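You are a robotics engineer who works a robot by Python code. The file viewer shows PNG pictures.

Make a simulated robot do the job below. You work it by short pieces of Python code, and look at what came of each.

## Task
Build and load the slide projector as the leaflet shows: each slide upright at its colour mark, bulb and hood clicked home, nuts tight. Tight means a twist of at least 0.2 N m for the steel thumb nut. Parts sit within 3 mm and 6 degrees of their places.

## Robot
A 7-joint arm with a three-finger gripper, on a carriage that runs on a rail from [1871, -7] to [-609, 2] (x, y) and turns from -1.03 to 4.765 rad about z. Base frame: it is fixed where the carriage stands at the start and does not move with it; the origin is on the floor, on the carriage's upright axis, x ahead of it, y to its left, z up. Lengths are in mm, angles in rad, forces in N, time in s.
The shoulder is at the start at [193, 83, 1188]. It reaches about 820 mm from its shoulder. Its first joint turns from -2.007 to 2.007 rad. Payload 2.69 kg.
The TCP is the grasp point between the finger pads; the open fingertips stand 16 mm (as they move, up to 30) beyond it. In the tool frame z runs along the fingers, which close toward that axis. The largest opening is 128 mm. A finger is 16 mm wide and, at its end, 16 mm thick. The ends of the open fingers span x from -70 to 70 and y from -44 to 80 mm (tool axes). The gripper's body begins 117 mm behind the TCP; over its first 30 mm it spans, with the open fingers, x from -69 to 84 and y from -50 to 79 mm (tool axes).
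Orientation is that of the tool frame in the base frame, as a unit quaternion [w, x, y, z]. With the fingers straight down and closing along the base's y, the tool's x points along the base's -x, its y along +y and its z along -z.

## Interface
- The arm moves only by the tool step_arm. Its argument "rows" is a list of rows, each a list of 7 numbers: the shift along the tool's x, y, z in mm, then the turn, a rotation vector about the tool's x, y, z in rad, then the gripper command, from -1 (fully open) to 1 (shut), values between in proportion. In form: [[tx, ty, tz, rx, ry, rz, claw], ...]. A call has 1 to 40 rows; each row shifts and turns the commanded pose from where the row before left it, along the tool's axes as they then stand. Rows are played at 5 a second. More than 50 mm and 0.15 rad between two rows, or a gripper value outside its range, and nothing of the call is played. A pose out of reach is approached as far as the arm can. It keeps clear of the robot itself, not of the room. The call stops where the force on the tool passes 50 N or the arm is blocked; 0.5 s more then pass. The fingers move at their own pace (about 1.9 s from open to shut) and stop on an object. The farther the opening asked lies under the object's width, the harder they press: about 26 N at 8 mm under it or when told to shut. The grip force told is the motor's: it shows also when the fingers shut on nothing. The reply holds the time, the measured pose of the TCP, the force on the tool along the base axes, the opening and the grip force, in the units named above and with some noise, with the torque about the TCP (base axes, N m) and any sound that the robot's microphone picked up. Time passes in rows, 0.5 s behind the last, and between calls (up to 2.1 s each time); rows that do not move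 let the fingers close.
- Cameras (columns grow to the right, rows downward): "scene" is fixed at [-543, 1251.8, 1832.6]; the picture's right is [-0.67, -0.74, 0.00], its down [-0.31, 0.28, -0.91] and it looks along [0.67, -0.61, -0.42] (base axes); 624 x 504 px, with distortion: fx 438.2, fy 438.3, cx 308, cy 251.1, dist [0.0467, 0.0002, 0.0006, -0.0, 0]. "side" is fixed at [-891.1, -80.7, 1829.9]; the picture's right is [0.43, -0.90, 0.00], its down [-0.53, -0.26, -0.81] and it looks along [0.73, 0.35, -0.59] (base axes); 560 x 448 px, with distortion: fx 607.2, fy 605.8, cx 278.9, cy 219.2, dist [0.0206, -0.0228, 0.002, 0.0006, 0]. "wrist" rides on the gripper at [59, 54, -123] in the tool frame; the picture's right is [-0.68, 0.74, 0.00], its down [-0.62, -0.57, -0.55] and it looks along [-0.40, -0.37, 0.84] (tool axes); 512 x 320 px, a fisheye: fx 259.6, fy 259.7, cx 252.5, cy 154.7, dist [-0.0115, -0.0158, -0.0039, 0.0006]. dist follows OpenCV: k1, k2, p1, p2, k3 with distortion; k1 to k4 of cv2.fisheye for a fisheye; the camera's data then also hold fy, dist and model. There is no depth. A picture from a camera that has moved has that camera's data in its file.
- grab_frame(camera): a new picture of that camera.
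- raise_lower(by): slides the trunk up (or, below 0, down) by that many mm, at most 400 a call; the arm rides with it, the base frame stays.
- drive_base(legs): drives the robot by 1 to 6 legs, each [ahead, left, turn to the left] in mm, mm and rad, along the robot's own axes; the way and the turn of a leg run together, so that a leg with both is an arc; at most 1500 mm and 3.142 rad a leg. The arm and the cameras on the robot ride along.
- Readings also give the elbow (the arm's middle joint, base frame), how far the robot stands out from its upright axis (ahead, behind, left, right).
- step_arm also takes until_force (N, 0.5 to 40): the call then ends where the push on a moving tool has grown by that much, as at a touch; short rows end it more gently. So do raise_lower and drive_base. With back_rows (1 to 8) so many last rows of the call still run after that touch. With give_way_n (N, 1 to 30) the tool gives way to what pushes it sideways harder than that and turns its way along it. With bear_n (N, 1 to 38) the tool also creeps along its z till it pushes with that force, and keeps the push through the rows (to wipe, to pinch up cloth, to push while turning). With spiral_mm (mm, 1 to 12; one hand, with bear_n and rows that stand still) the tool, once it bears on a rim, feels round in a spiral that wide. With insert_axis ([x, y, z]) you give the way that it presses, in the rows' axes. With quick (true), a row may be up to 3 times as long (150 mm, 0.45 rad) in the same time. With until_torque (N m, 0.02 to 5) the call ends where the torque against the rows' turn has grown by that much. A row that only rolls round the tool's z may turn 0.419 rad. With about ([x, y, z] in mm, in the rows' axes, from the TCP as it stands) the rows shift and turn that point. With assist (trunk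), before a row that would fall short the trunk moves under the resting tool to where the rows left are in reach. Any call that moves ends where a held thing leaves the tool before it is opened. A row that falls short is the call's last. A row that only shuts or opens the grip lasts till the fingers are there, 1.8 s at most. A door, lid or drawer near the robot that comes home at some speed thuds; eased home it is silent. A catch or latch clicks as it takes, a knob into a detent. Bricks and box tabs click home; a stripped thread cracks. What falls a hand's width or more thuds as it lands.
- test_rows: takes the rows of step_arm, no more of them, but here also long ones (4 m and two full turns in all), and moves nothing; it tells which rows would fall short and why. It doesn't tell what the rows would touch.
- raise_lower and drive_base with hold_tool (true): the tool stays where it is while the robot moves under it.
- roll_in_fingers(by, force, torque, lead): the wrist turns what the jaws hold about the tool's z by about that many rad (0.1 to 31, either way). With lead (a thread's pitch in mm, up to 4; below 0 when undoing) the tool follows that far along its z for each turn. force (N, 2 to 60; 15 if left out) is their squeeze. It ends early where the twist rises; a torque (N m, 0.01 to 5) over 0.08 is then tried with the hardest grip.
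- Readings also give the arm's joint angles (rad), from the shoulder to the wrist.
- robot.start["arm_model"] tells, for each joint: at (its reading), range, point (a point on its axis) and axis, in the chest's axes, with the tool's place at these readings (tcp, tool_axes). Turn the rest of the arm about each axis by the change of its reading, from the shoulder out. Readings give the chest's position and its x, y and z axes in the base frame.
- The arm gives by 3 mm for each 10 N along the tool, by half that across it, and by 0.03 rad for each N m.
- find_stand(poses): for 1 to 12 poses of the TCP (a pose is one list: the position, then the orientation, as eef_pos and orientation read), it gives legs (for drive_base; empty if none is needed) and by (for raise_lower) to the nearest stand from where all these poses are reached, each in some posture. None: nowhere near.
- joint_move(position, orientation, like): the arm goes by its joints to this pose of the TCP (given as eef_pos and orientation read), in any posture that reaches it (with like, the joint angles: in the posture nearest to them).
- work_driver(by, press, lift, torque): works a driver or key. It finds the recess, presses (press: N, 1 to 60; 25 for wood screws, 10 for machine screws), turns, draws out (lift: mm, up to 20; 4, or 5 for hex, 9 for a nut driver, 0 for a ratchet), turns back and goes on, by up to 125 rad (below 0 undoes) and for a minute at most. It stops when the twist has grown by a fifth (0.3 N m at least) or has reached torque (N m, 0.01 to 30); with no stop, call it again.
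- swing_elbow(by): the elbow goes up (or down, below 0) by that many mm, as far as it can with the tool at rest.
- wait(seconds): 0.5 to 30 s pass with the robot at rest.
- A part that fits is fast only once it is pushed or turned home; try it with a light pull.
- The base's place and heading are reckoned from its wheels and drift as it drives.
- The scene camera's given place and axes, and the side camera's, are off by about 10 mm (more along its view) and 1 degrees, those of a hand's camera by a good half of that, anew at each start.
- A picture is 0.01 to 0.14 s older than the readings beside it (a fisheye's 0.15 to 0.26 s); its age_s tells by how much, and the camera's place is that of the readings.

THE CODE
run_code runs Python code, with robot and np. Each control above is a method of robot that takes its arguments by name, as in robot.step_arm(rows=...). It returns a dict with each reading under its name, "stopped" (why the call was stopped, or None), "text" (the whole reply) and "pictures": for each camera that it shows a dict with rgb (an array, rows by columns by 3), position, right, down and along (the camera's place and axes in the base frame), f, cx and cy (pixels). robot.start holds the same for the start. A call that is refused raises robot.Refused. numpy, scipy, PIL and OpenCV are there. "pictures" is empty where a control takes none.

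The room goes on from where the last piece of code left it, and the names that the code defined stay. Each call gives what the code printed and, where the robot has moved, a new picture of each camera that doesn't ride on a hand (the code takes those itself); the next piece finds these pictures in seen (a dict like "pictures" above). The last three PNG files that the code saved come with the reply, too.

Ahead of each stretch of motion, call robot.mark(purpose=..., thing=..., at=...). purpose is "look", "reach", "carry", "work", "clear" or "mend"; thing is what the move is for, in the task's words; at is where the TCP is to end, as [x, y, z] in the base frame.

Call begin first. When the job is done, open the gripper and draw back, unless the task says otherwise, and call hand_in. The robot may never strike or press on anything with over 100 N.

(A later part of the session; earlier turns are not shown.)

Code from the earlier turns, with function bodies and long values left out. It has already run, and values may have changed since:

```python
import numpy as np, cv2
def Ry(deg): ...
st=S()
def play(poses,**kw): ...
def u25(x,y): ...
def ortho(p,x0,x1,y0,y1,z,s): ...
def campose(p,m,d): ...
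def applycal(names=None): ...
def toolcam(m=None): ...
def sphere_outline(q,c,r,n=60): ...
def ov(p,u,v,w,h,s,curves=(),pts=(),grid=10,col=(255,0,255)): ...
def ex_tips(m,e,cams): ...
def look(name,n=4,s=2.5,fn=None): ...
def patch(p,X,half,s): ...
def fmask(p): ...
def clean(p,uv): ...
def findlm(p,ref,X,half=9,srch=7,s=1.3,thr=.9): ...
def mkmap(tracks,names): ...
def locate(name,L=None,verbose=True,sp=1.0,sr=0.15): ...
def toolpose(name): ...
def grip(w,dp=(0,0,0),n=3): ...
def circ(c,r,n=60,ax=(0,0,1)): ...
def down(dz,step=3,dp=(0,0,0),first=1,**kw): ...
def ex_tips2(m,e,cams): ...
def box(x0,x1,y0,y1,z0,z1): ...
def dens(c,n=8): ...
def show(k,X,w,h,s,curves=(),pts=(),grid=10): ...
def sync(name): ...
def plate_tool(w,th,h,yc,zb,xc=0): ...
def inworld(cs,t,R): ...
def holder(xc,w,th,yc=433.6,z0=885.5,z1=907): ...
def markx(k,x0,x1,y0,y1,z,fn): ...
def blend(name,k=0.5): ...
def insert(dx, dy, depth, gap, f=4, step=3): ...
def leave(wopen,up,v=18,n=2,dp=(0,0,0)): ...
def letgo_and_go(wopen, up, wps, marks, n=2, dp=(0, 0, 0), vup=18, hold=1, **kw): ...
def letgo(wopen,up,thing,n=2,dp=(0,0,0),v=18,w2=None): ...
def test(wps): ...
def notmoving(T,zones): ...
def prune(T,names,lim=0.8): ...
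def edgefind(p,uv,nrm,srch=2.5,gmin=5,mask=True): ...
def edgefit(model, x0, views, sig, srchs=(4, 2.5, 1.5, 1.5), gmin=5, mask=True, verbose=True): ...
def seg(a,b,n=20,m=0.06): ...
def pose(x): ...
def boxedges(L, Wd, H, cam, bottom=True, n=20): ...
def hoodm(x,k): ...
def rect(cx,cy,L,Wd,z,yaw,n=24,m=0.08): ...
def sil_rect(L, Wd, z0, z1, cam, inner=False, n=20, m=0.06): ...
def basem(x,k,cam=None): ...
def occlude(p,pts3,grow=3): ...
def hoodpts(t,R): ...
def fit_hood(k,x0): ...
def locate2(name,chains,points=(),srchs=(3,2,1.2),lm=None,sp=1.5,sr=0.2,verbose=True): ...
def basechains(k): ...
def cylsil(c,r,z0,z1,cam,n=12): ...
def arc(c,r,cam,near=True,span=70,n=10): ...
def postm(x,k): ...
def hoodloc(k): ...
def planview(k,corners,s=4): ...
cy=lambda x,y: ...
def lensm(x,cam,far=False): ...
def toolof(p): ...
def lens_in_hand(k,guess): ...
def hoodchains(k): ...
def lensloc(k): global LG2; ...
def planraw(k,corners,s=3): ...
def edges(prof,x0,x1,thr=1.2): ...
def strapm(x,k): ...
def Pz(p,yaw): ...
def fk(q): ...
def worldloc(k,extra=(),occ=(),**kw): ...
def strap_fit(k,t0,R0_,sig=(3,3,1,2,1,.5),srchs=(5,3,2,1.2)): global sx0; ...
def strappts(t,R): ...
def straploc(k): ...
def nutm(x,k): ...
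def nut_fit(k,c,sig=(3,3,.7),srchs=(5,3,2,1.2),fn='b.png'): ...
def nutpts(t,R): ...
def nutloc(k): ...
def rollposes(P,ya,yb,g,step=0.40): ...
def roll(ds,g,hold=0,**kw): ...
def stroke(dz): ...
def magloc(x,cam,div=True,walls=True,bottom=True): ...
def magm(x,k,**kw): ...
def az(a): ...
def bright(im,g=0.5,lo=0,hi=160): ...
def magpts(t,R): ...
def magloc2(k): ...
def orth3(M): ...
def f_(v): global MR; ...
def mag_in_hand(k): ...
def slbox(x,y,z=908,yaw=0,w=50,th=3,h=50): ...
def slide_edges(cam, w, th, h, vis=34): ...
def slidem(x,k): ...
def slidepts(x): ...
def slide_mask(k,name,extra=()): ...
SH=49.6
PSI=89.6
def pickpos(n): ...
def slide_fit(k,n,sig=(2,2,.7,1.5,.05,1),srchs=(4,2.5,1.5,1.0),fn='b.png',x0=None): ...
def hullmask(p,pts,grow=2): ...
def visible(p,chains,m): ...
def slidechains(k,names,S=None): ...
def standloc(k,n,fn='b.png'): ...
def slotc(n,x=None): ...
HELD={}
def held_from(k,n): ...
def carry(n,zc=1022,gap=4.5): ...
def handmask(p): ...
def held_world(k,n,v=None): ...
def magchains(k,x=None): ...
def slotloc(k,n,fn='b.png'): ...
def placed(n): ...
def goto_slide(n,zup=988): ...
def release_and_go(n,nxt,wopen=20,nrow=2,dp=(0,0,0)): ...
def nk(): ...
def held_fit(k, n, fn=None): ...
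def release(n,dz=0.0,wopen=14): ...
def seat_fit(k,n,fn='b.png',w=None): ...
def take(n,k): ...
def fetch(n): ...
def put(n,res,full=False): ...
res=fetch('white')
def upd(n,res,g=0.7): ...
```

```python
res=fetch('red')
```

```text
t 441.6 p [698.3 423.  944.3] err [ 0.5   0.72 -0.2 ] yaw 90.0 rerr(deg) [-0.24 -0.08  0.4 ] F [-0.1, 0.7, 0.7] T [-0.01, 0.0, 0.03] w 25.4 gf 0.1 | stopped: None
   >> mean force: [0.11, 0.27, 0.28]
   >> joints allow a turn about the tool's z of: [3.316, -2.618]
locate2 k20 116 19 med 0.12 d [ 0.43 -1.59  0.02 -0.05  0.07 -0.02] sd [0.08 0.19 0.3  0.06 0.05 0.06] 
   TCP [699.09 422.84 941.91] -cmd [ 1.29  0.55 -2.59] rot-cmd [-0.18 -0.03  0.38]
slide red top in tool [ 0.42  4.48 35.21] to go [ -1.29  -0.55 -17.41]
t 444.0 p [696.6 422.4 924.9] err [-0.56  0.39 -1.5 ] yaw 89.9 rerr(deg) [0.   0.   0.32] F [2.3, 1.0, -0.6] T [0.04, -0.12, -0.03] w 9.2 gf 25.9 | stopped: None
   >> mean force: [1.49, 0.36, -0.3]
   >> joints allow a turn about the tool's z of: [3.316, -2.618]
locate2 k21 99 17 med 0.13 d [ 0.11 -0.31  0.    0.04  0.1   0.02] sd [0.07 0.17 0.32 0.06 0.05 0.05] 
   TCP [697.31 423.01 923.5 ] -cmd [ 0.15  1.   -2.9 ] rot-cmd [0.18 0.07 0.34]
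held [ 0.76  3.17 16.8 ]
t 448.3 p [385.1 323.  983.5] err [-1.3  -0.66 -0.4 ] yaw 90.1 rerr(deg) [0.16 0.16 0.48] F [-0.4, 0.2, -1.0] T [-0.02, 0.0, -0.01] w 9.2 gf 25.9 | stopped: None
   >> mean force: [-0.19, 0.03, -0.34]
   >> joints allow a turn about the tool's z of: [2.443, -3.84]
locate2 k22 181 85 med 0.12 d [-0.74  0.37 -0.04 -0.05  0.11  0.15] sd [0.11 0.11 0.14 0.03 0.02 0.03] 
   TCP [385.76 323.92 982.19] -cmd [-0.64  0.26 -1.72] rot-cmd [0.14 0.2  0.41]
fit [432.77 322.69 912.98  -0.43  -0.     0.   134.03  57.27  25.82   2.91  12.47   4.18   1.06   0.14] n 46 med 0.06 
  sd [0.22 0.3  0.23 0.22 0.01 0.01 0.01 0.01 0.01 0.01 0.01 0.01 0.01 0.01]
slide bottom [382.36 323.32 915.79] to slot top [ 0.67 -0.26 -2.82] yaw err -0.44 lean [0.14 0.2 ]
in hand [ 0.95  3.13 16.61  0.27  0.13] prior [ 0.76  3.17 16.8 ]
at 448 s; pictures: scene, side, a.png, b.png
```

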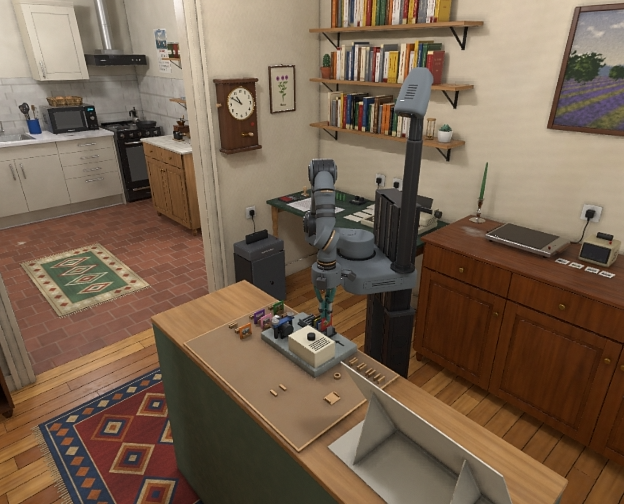

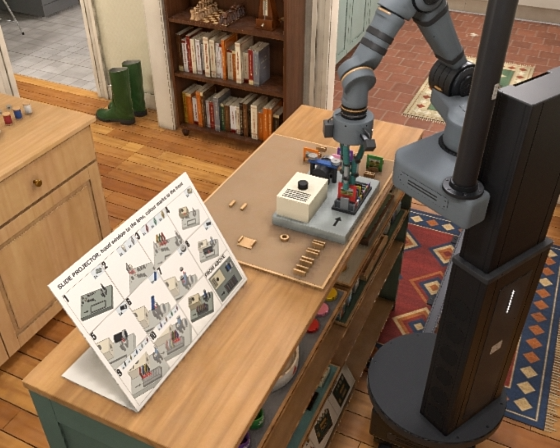

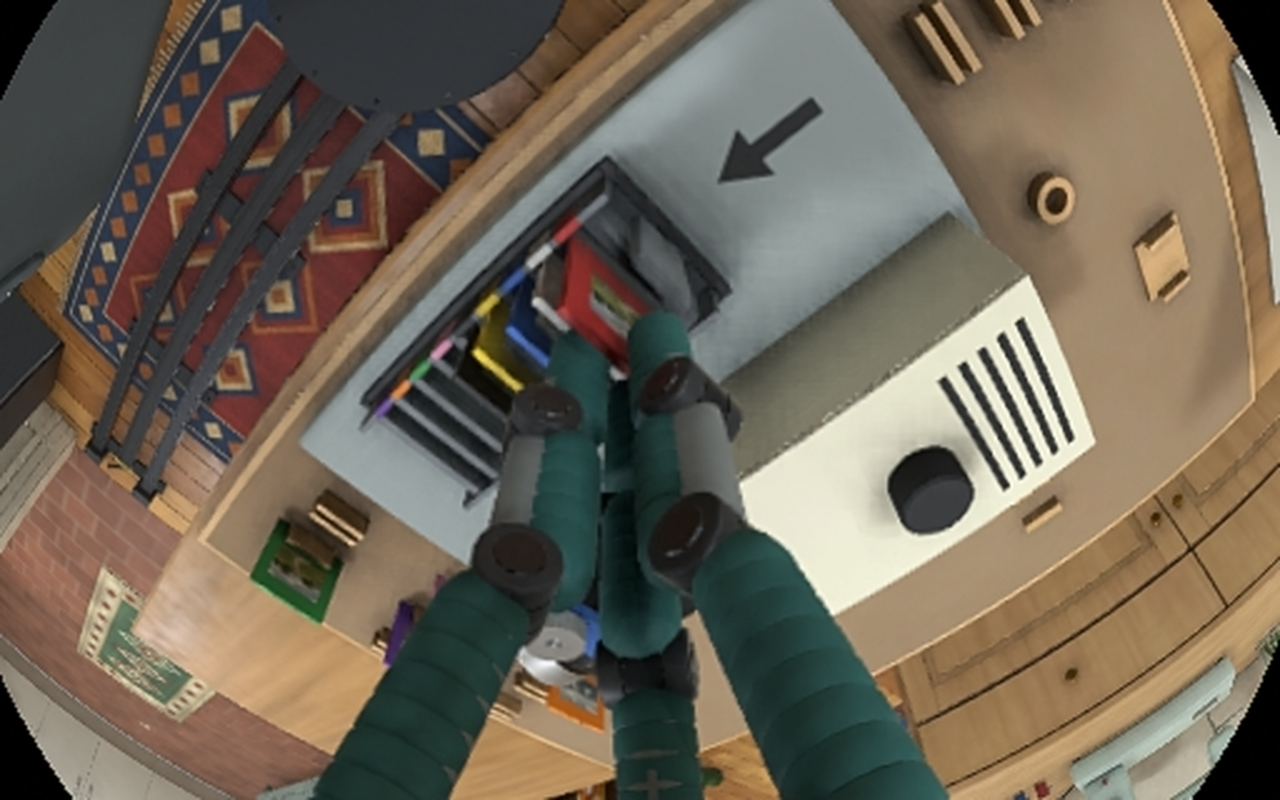

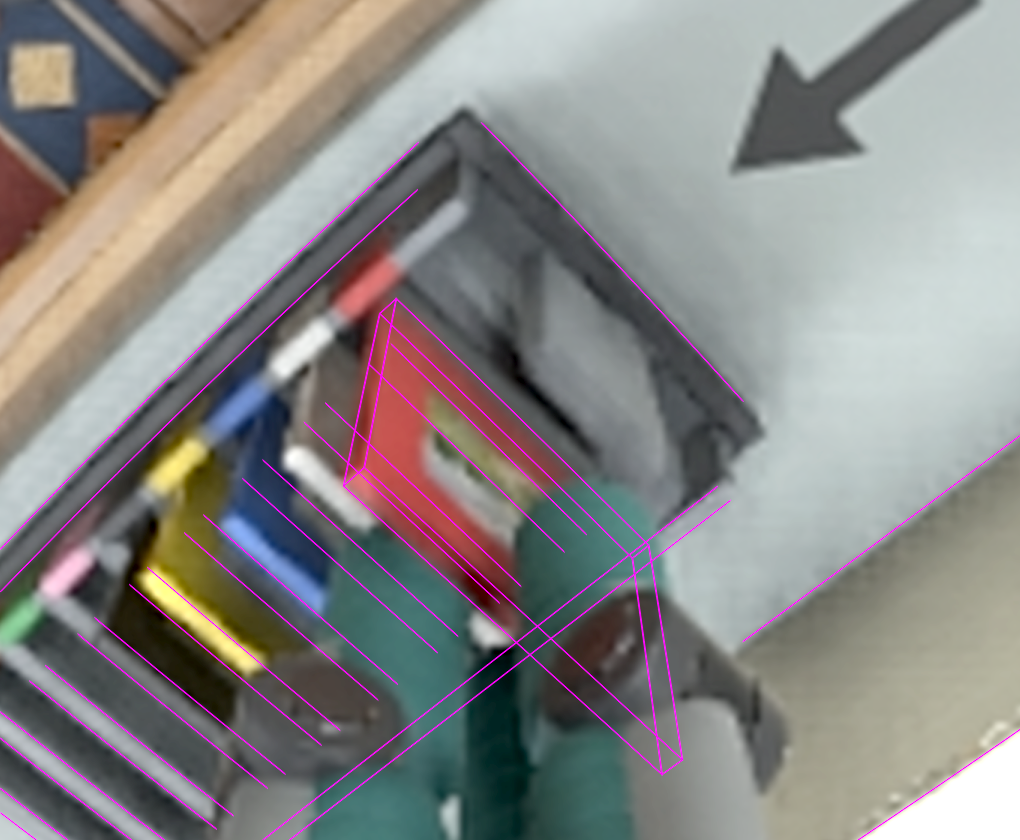

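```python
st.p=st.p+[0,0,-1.3]
out=put('red',upd('red',res))
```

```text
to slot [ 0.67  0.04 -2.82]
shift [0.29 0.2 ]
t 449.9 p [385.9 322.5 975.3] err [-0.78 -1.35  3.58] yaw 90.1 rerr(deg) [0.16 0.16 0.48] F [-0.7, 0.0, -0.8] T [0.04, 0.01, 0.01] w 9.2 gf 26.1 | stopped: None
   >> joints allow a turn about the tool's z of: [2.443, -3.84]
locate2 k23 188 89 med 0.12 d [-0.21 -0.39 -0.41 -0.02 -0.02  0.05] sd [0.11 0.11 0.14 0.03 0.02 0.02] 
   TCP [386.32 323.41 972.71] -cmd [-0.36 -0.44  1.  ] rot-cmd [0.13 0.14 0.33]
fit [432.81 322.44 912.96  -0.39  -0.     0.   134.03  57.27  25.82   2.91  12.47   4.18   1.06   0.14] n 48 med 0.07 
  sd [0.22 0.31 0.23 0.22 0.01 0.01 0.01 0.01 0.01 0.01 0.01 0.01 0.01 0.01]
slide bottom [382.99 322.51 906.32] to slot top [0.08 0.28 6.65] yaw err -0.32 lean [0.13 0.14]
tips 942.5113936180402 in slot by 6.648362703470411
t 451.1 p [386.1 322.5 975.3] err [-0.58 -1.35  3.58] yaw 90.1 rerr(deg) [0.16 0.16 0.48] F [0.5, 0.5, 0.0] T [0.01, 0.01, 0.02] w 13.8 gf 0.0 | stopped: None
   >> mean force: [0.06, 0.02, 0.02]
   >> joints allow a turn about the tool's z of: [2.443, -3.84]
magazine [432.81 322.51 912.97  -0.38] red top [383.17 322.95 942.39  -0.38] expected [383.07 322.86 940.5 ]
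at 451 s; pictures: scene, side, a.png, b.png, c.png
```

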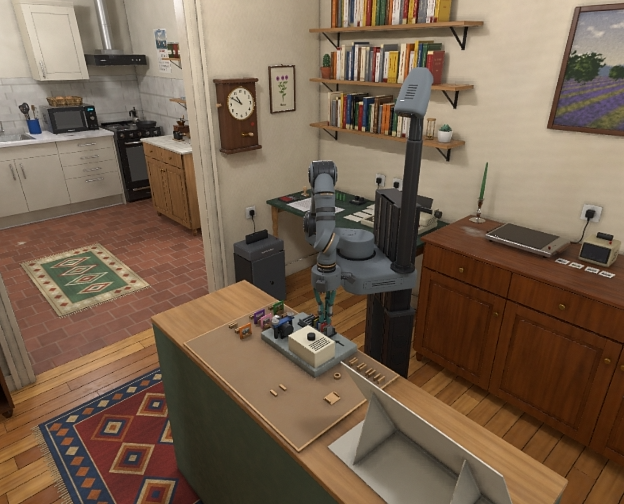

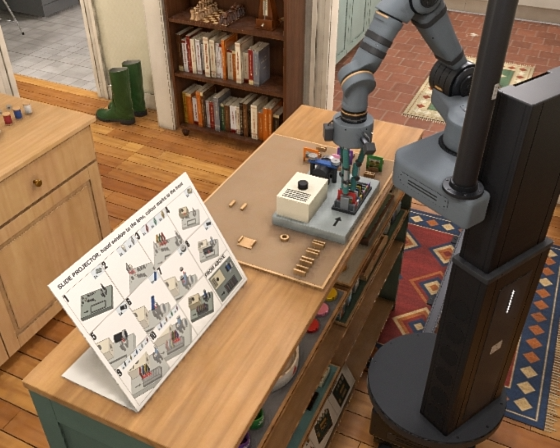

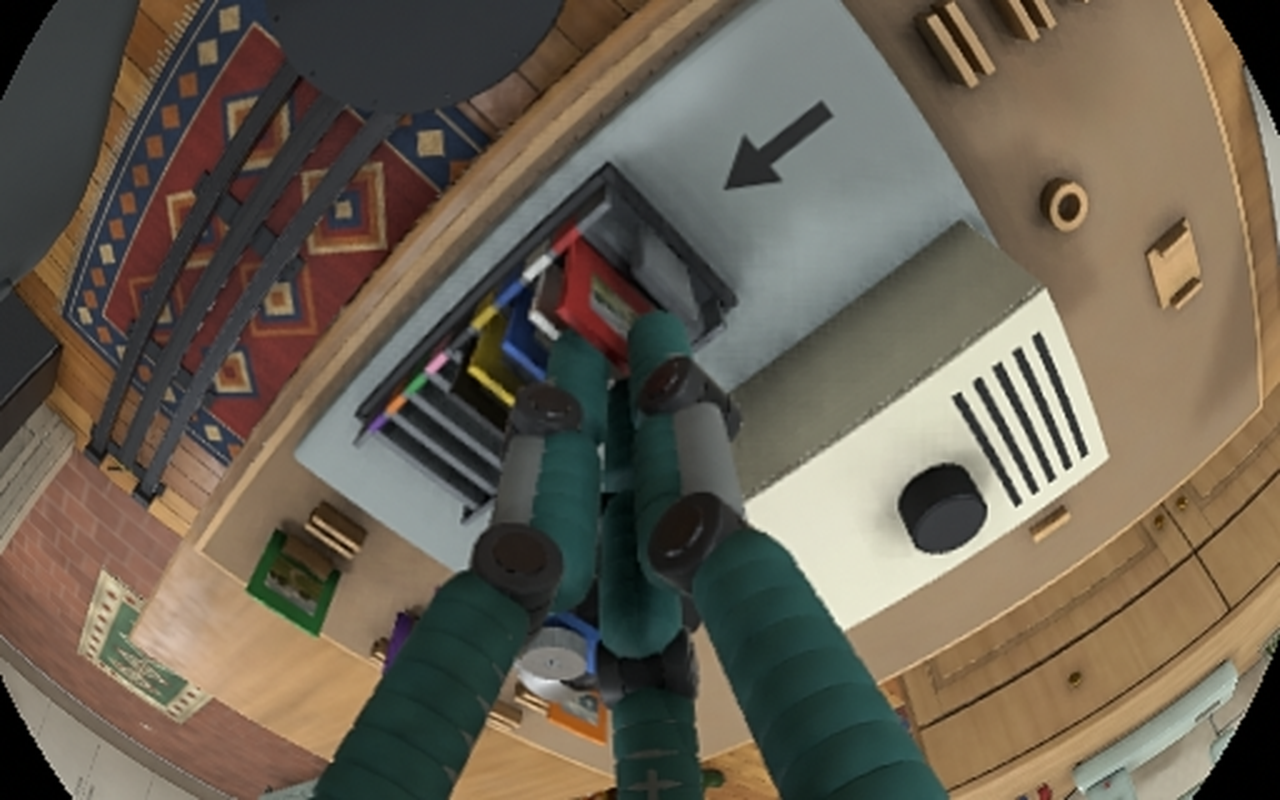

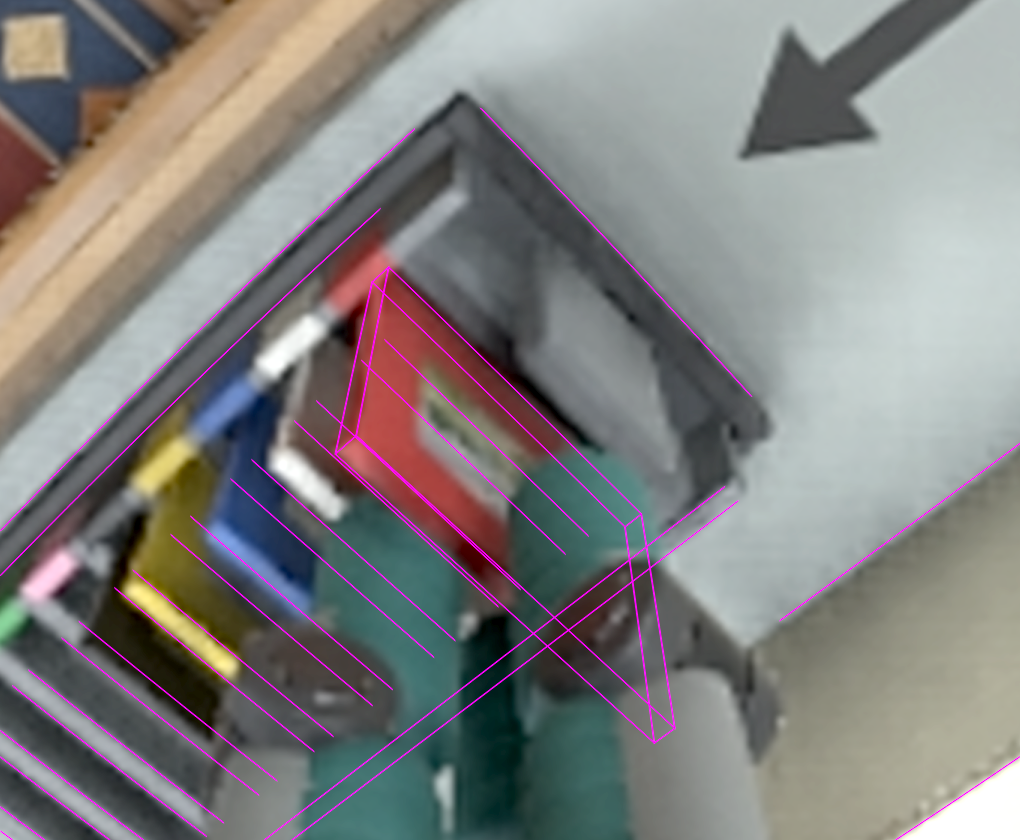

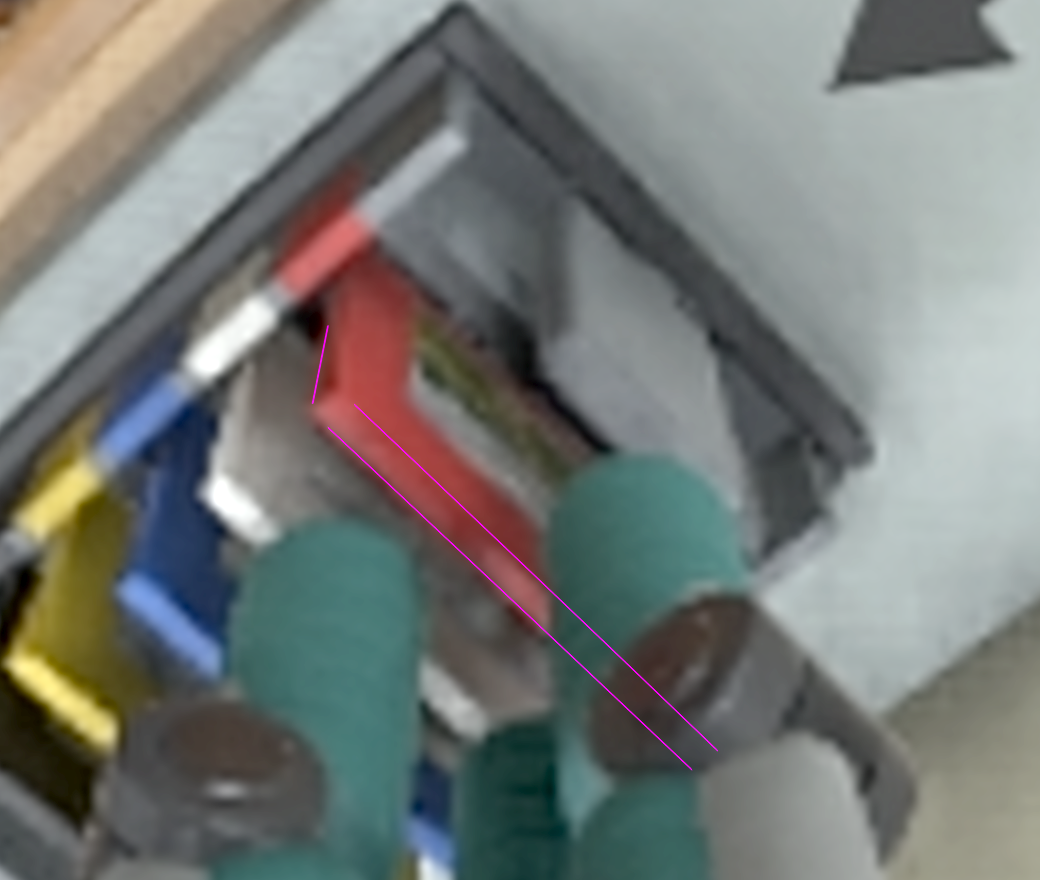

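```python
_carry=carry
def carry(n): return _carry(n,zc=1003 if n=='purple' else 1020)
res=fetch('purple')
```

```text
t 454.5 p [652.5 423.4 946. ] err [-2.5   0.82  1.5 ] yaw 90.2 rerr(deg) [0.08 0.08 0.56] F [-0.6, -0.3, 0.5] T [-0.05, -0.03, 0.02] w 25.8 gf 0.1 | stopped: None
   >> mean force: [-0.38, 0.2, 0.16]
   >> joints allow a turn about the tool's z of: [3.142, -2.793]
locate2 k25 106 25 med 0.13 d [-0.36 -3.15 -0.17 -0.01  0.11  0.06] sd [0.09 0.13 0.28 0.04 0.04 0.04] 
   TCP [654.39 421.49 944.57] -cmd [-0.62 -1.09  0.07] rot-cmd [0.15 0.06 0.48]
slide purple top in tool [-1.01  2.52 37.87] to go [  0.62   1.09 -20.07]
t 456.9 p [654.7 423.1 926.7] err [-0.61 -0.03  1.63] yaw 90.2 rerr(deg) [0.   0.   0.56] F [0.6, -0.5, -0.2] T [0.02, 0.01, 0.0] w 9.2 gf 26.0 | stopped: None
   >> mean force: [0.49, 0.09, -0.17]
   >> joints allow a turn about the tool's z of: [3.142, -2.793]
locate2 k26 96 18 med 0.12 d [ 0.   -0.97  0.07  0.13 -0.   -0.05] sd [0.08 0.11 0.27 0.05 0.04 0.04] 
   TCP [654.67 423.35 924.63] -cmd [-0.64  0.23 -0.44] rot-cmd [0.04 0.06 0.5 ]
held [ 0.76  3.17 17.93]
t 460.2 p [485.8 322.6 985.8] err [-0.21 -0.29  0.77] yaw 90.2 rerr(deg) [0.   0.   0.56] F [0.2, 0.6, 0.4] T [-0.01, 0.03, 0.0] w 9.2 gf 26.0 | stopped: None
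   >> mean force: [0.31, 0.15, -0.05]
   >> joints allow a turn about the tool's z of: [2.793, -3.491]
locate2 k27 167 86 med 0.16 d [-1.04 -0.38  0.58 -0.09  0.03  0.14] sd [0.13 0.12 0.15 0.03 0.02 0.03] 
   TCP [486.49 322.58 983.94] -cmd [ 0.48 -0.32 -1.09] rot-cmd [-0.08  0.11  0.59]
fit [433.51 322.28 913.    -0.44  -0.    -0.   134.03  57.27  25.82   2.91  12.47   4.18   1.06   0.14] n 51 med 0.16 
  sd [0.12 0.18 0.24 0.19 0.01 0.01 0.01 0.01 0.01 0.01 0.01 0.01 0.01 0.01]
slide bottom [483.2  321.72 916.41] to slot top [ 0.34  0.18 -3.41] yaw err -0.63 lean [-0.08  0.11]
in hand [ 0.88  3.15 17.87  0.27  0.07] prior [ 0.76  3.17 17.93]
at 460 s; pictures: scene, side, a.png, b.png
```

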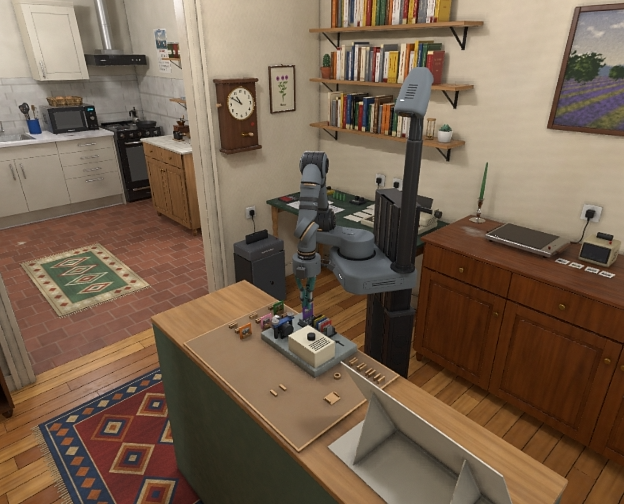

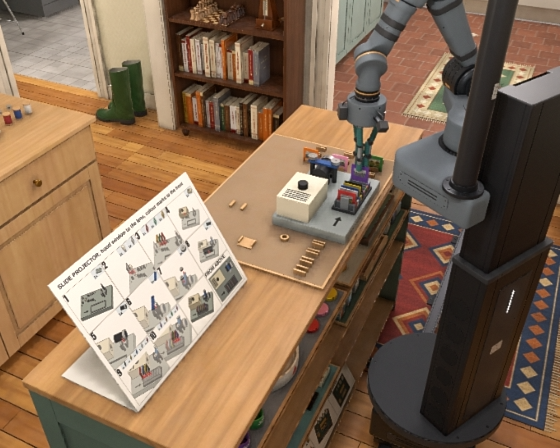

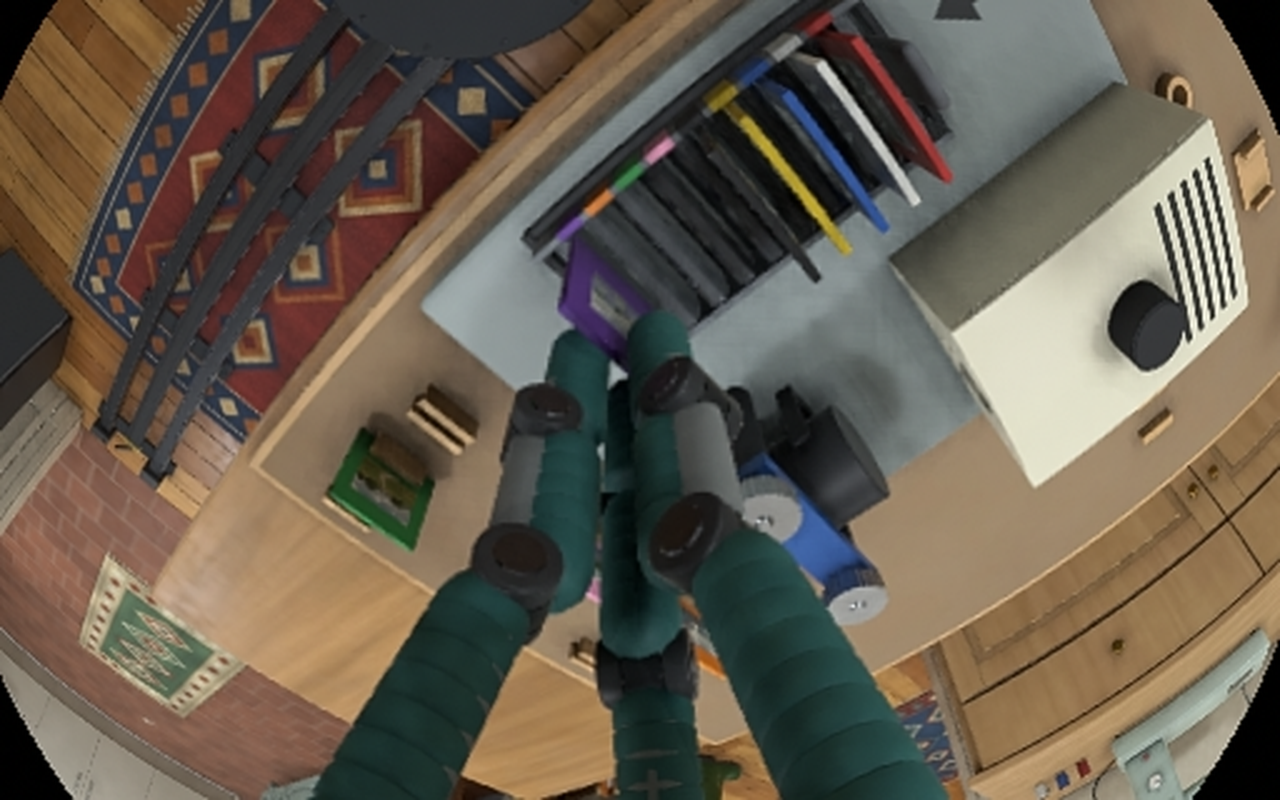

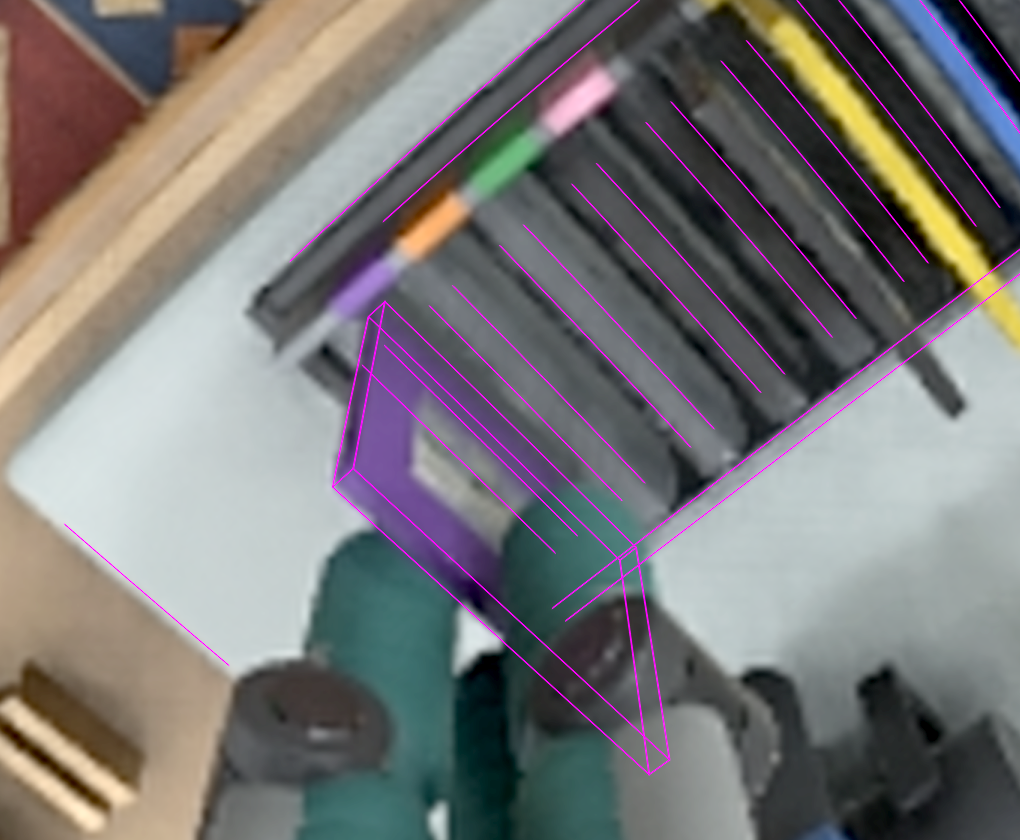

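```python
def put(n,res,full=False):
    k,d,xm,hx=res; t,R=toolpose(k); gap=-d[2]; rel=t-st.p
    depth=gap+22.0+0.4 if full else t[2]-(940.5+30.2+0.6)
    sh=d[:2]+0.6*rel[:2]; print('shift',sh)
    P0=st.p+[sh[0],sh[1],0]; ds=[0.15*gap,0.55*gap,gap+0.5]; q=ds[-1]; m=int(np.ceil((depth-q)/3.2)); ds+=list(np.linspace(q,depth,m+1)[1:])
    r=play([(P0+[0,0,-e],Ry(PSI),st.g) for e in ds],until_force=3)
    k2=nk(); look(k2,fn='a.png'); d2,xm=slotloc(k2,n); t,R=toolpose(k2); print('tips',t[2]-30.2,'in slot by',d2[2])
    if r['stopped']: st.p=t.copy(); st.R=Ry(PSI)
    if d2[2]>(19.5 if full else 5.5):
        r=release(n,0,20 if full else 14); k=nk(); look(k); return seat_fit(k,n,fn='c.png')
    print('NOT RELEASED')
st.R=Ry(PSI+0.45)
out=put('purple',upd('purple',res),full=True)
```

```text
to slot [ 0.34  0.43 -3.42]
shift [0.63 0.24]
t 462.6 p [484.1 323.3 961.1] err [-2.54  0.16  1.88] yaw 89.5 rerr(deg) [-0.16  0.16 -0.09] F [-0.3, -0.6, -0.1] T [0.0, 0.0, 0.04] w 9.2 gf 25.7 | stopped: None
   >> joints allow a turn about the tool's z of: [2.618, -3.491]
locate2 k28 151 84 med 0.15 d [-0.53 -1.53  3.09  0.08  0.02  0.1 ] sd [0.12 0.11 0.15 0.03 0.02 0.03] 
   TCP [486.47 323.94 961.72] -cmd [-0.18  0.81  2.5 ] rot-cmd [-0.01  0.11  0.07]
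fit [433.44 322.29 912.97  -0.44  -0.     0.   134.03  57.27  25.82   2.91  12.47   4.18   1.06   0.14] n 37 med 0.21 
  sd [0.13 0.19 0.24 0.19 0.01 0.01 0.01 0.01 0.01 0.01 0.01 0.01 0.01 0.01]
slide bottom [483.16 322.94 894.19] to slot top [ 0.3  -1.04 18.77] yaw err -0.12 lean [-0.01  0.11]
tips 931.5207027034888 in slot by 18.771347524608018
NOT RELEASED
at 463 s; pictures: scene, side, a.png, b.png
```

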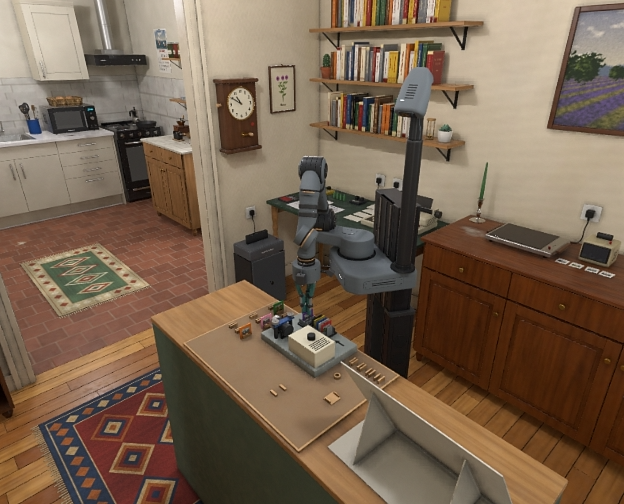

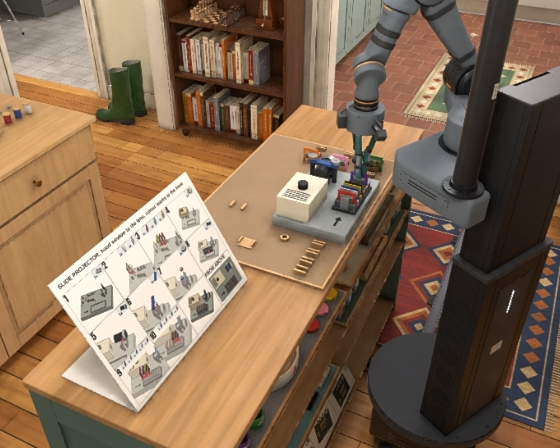

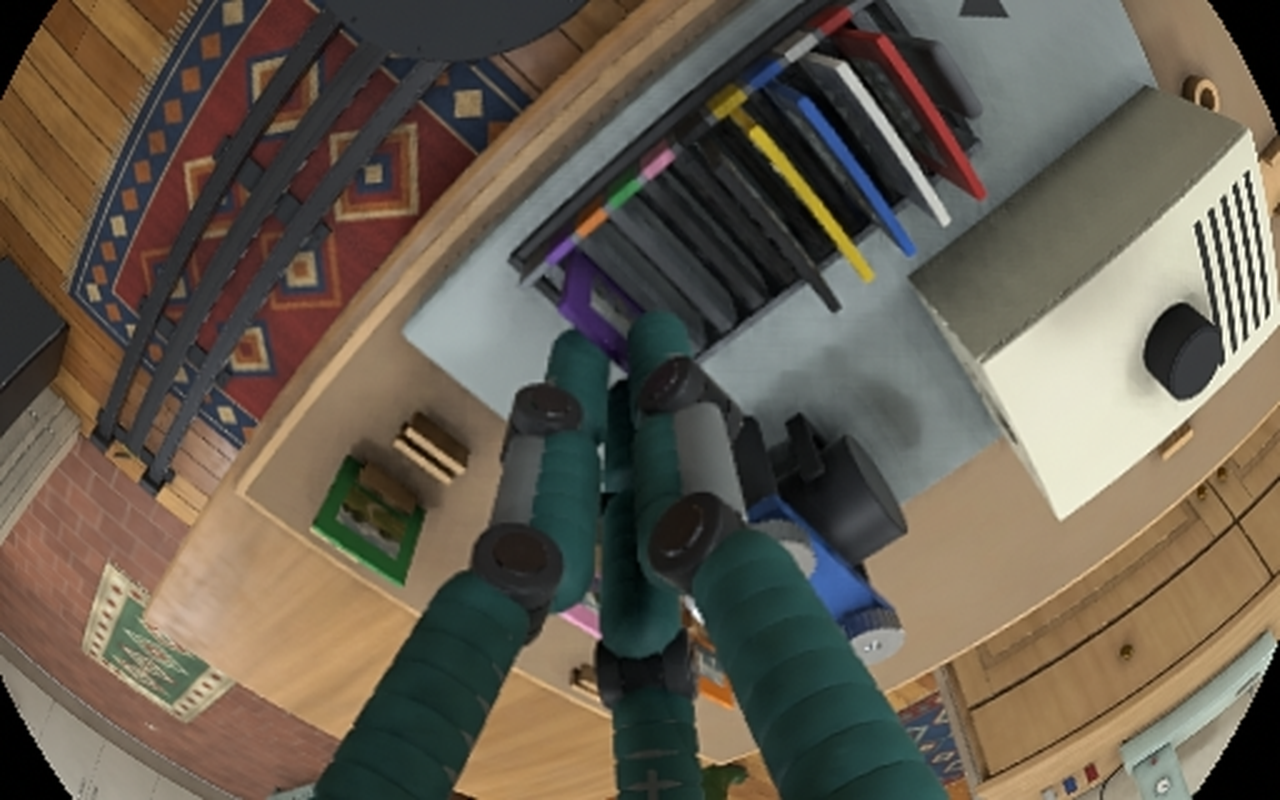

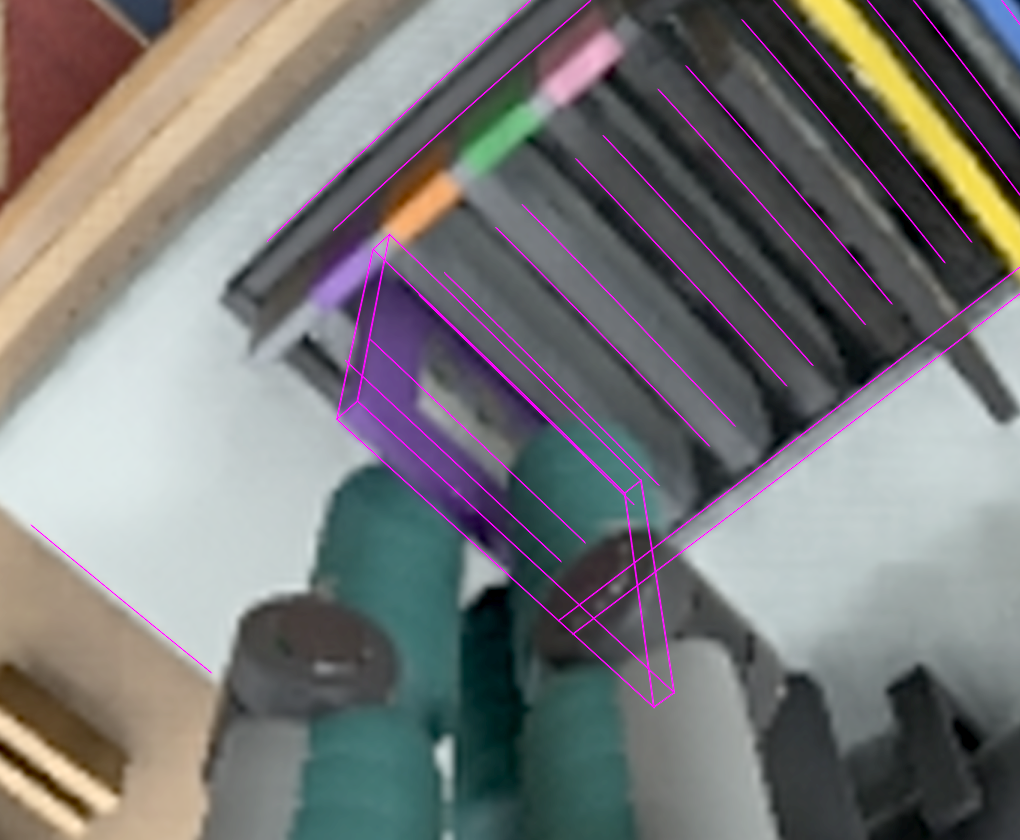

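```python
r=play([(st.p+[0,-0.3,-1.3],Ry(PSI),st.g),(st.p+[0,-0.3,-2.4],Ry(PSI),st.g)],until_force=2.5)
if r['stopped']:
    k=nk(); look(k); slotloc(k,'purple',fn=None); st.p=toolpose(k)[0].copy(); st.R=Ry(PSI)
else: st.p=st.p+[0,0.2,0.7]
r=release('purple',0,20); k=nk(); look(k); x=seat_fit(k,'purple',fn='c.png')
if abs(x[2]-940.5)<3.5: res=fetch('orange')
```

```text
t 463.6 p [486.4 323.5 960.1] err [-0.24  0.66  3.28] yaw 89.5 rerr(deg) [ 0.    0.16 -0.09] F [-0.8, -0.7, 0.3] T [-0.01, 0.02, 0.02] w 9.2 gf 25.7 | stopped: stopped in row 2: the force on the tool changed by as much as was asked; the commanded pose now lies on the row's line, as far along as the tool got
   >> joints allow a turn about the tool's z of: [2.618, -3.491]
   >> stopped in row 2: the force on the tool changed by as much as was asked; the commanded pose now lies on the row's line, as far along as the tool got
locate2 k29 145 82 med 0.18 d [-0.7  -0.3   0.5  -0.06  0.05  0.14] sd [0.11 0.12 0.15 0.03 0.02 0.03] 
   TCP [486.76 323.68 958.  ] -cmd [ 0.36  0.18 -2.1 ] rot-cmd [-0.04 -0.07  0.14]
fit [433.31 322.39 912.97  -0.38  -0.     0.   134.03  57.27  25.82   2.91  12.47   4.18   1.06   0.14] n 35 med 0.14 
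  sd [0.14 0.19 0.24 0.2  0.01 0.01 0.01 0.01 0.01 0.01 0.01 0.01 0.01 0.01]
slide bottom [483.48 322.64 890.48] to slot top [-0.14 -0.59 22.49] yaw err -0.03 lean [-0.04  0.09]
t 464.3 p [486.4 323.4 960.1] err [-0.36 -0.28  2.1 ] yaw 89.5 rerr(deg) [-0.16  0.16 -0.09] F [-0.3, -0.2, 0.3] T [0.04, -0.05, -0.02] w 19.7 gf 0.1 | stopped: None
   >> mean force: [-0.15, 0.31, 0.22]
   >> joints allow a turn about the tool's z of: [2.618, -3.491]
magazine [433.36 322.3  912.96  -0.46] purple top [483.25 322.28 940.65  -0.42] expected [483.39 321.95 940.5 ]
t 467.7 p [613.  515.9 945.8] err [ 0.13 -2.08  1.3 ] yaw 89.2 rerr(deg) [ 0.    0.16 -0.41] F [-0.1, 0.3, 0.4] T [0.02, -0.01, 0.04] w 25.1 gf 0.1 | stopped: None
   >> mean force: [-0.09, -0.1, -0.1]
   >> joints allow a turn about the tool's z of: [3.142, -2.793]
locate2 k31 87 1 med 0.08 d [ 0.42 -0.24 -0.58 -0.01  0.02  0.07] sd [0.23 0.2  0.53 0.16 0.18 0.08] 
   TCP [614.21 516.17 943.74] -cmd [ 1.34 -1.81 -0.76] rot-cmd [ 0.15  0.19 -0.4 ]
slide orange top in tool [-1.67  4.41 37.06] to go [ -1.34   1.81 -19.24]
t 469.9 p [611.8 517.4 928.1] err [-0.4  -1.48  2.62] yaw 89.2 rerr(deg) [ 0.    0.16 -0.41] F [0.1, -0.3, 0.0] T [-0.03, 0.01, -0.02] w 9.2 gf 26.0 | stopped: None
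   >> mean force: [-0.19, -0.48, -0.23]
   >> joints allow a turn about the tool's z of: [3.142, -2.793]
locate2 k32 59 1 med 0.10 d [ 0.62 -2.05 -1.12 -0.01 -0.01  0.02] sd [0.26 0.18 0.54 0.17 0.19 0.11] 
   TCP [613.36 517.7  926.61] -cmd [ 1.16 -1.18  1.13] rot-cmd [ 0.16  0.16 -0.41]
held [-0.19  3.17 19.92]
t 473.8 p [473.6 320.4 989.2] err [-0.48 -1.43  2.18] yaw 89.2 rerr(deg) [ 0.    0.16 -0.41] F [0.1, 0.6, 0.5] T [0.0, 0.0, -0.03] w 9.2 gf 25.9 | stopped: None
   >> mean force: [0.18, -0.15, -0.36]
   >> joints allow a turn about the tool's z of: [2.618, -3.491]
locate2 k33 191 87 med 0.14 d [-0.44 -0.8  -0.43  0.02  0.06  0.05] sd [0.13 0.11 0.13 0.03 0.02 0.03] 
   TCP [473.78 322.   987.31] -cmd [-0.3   0.17  0.29] rot-cmd [ 0.09  0.21 -0.32]
fit [433.27 322.31 912.97  -0.45   0.     0.   134.03  57.27  25.82   2.91  12.47   4.18   1.06   0.14] n 39 med 0.21 
  sd [0.15 0.19 0.24 0.18 0.01 0.01 0.01 0.01 0.01 0.01 0.01 0.01 0.01 0.01]
slide bottom [470.35 322.35 917.8 ] to slot top [ 0.47 -0.33 -4.83] yaw err 0.27 lean [0.09 0.21]
in hand [-0.26  3.12 19.53  0.13  0.13] prior [-0.19  3.17 19.92]
at 474 s; pictures: scene, side, c.png, a.png, b.png
```

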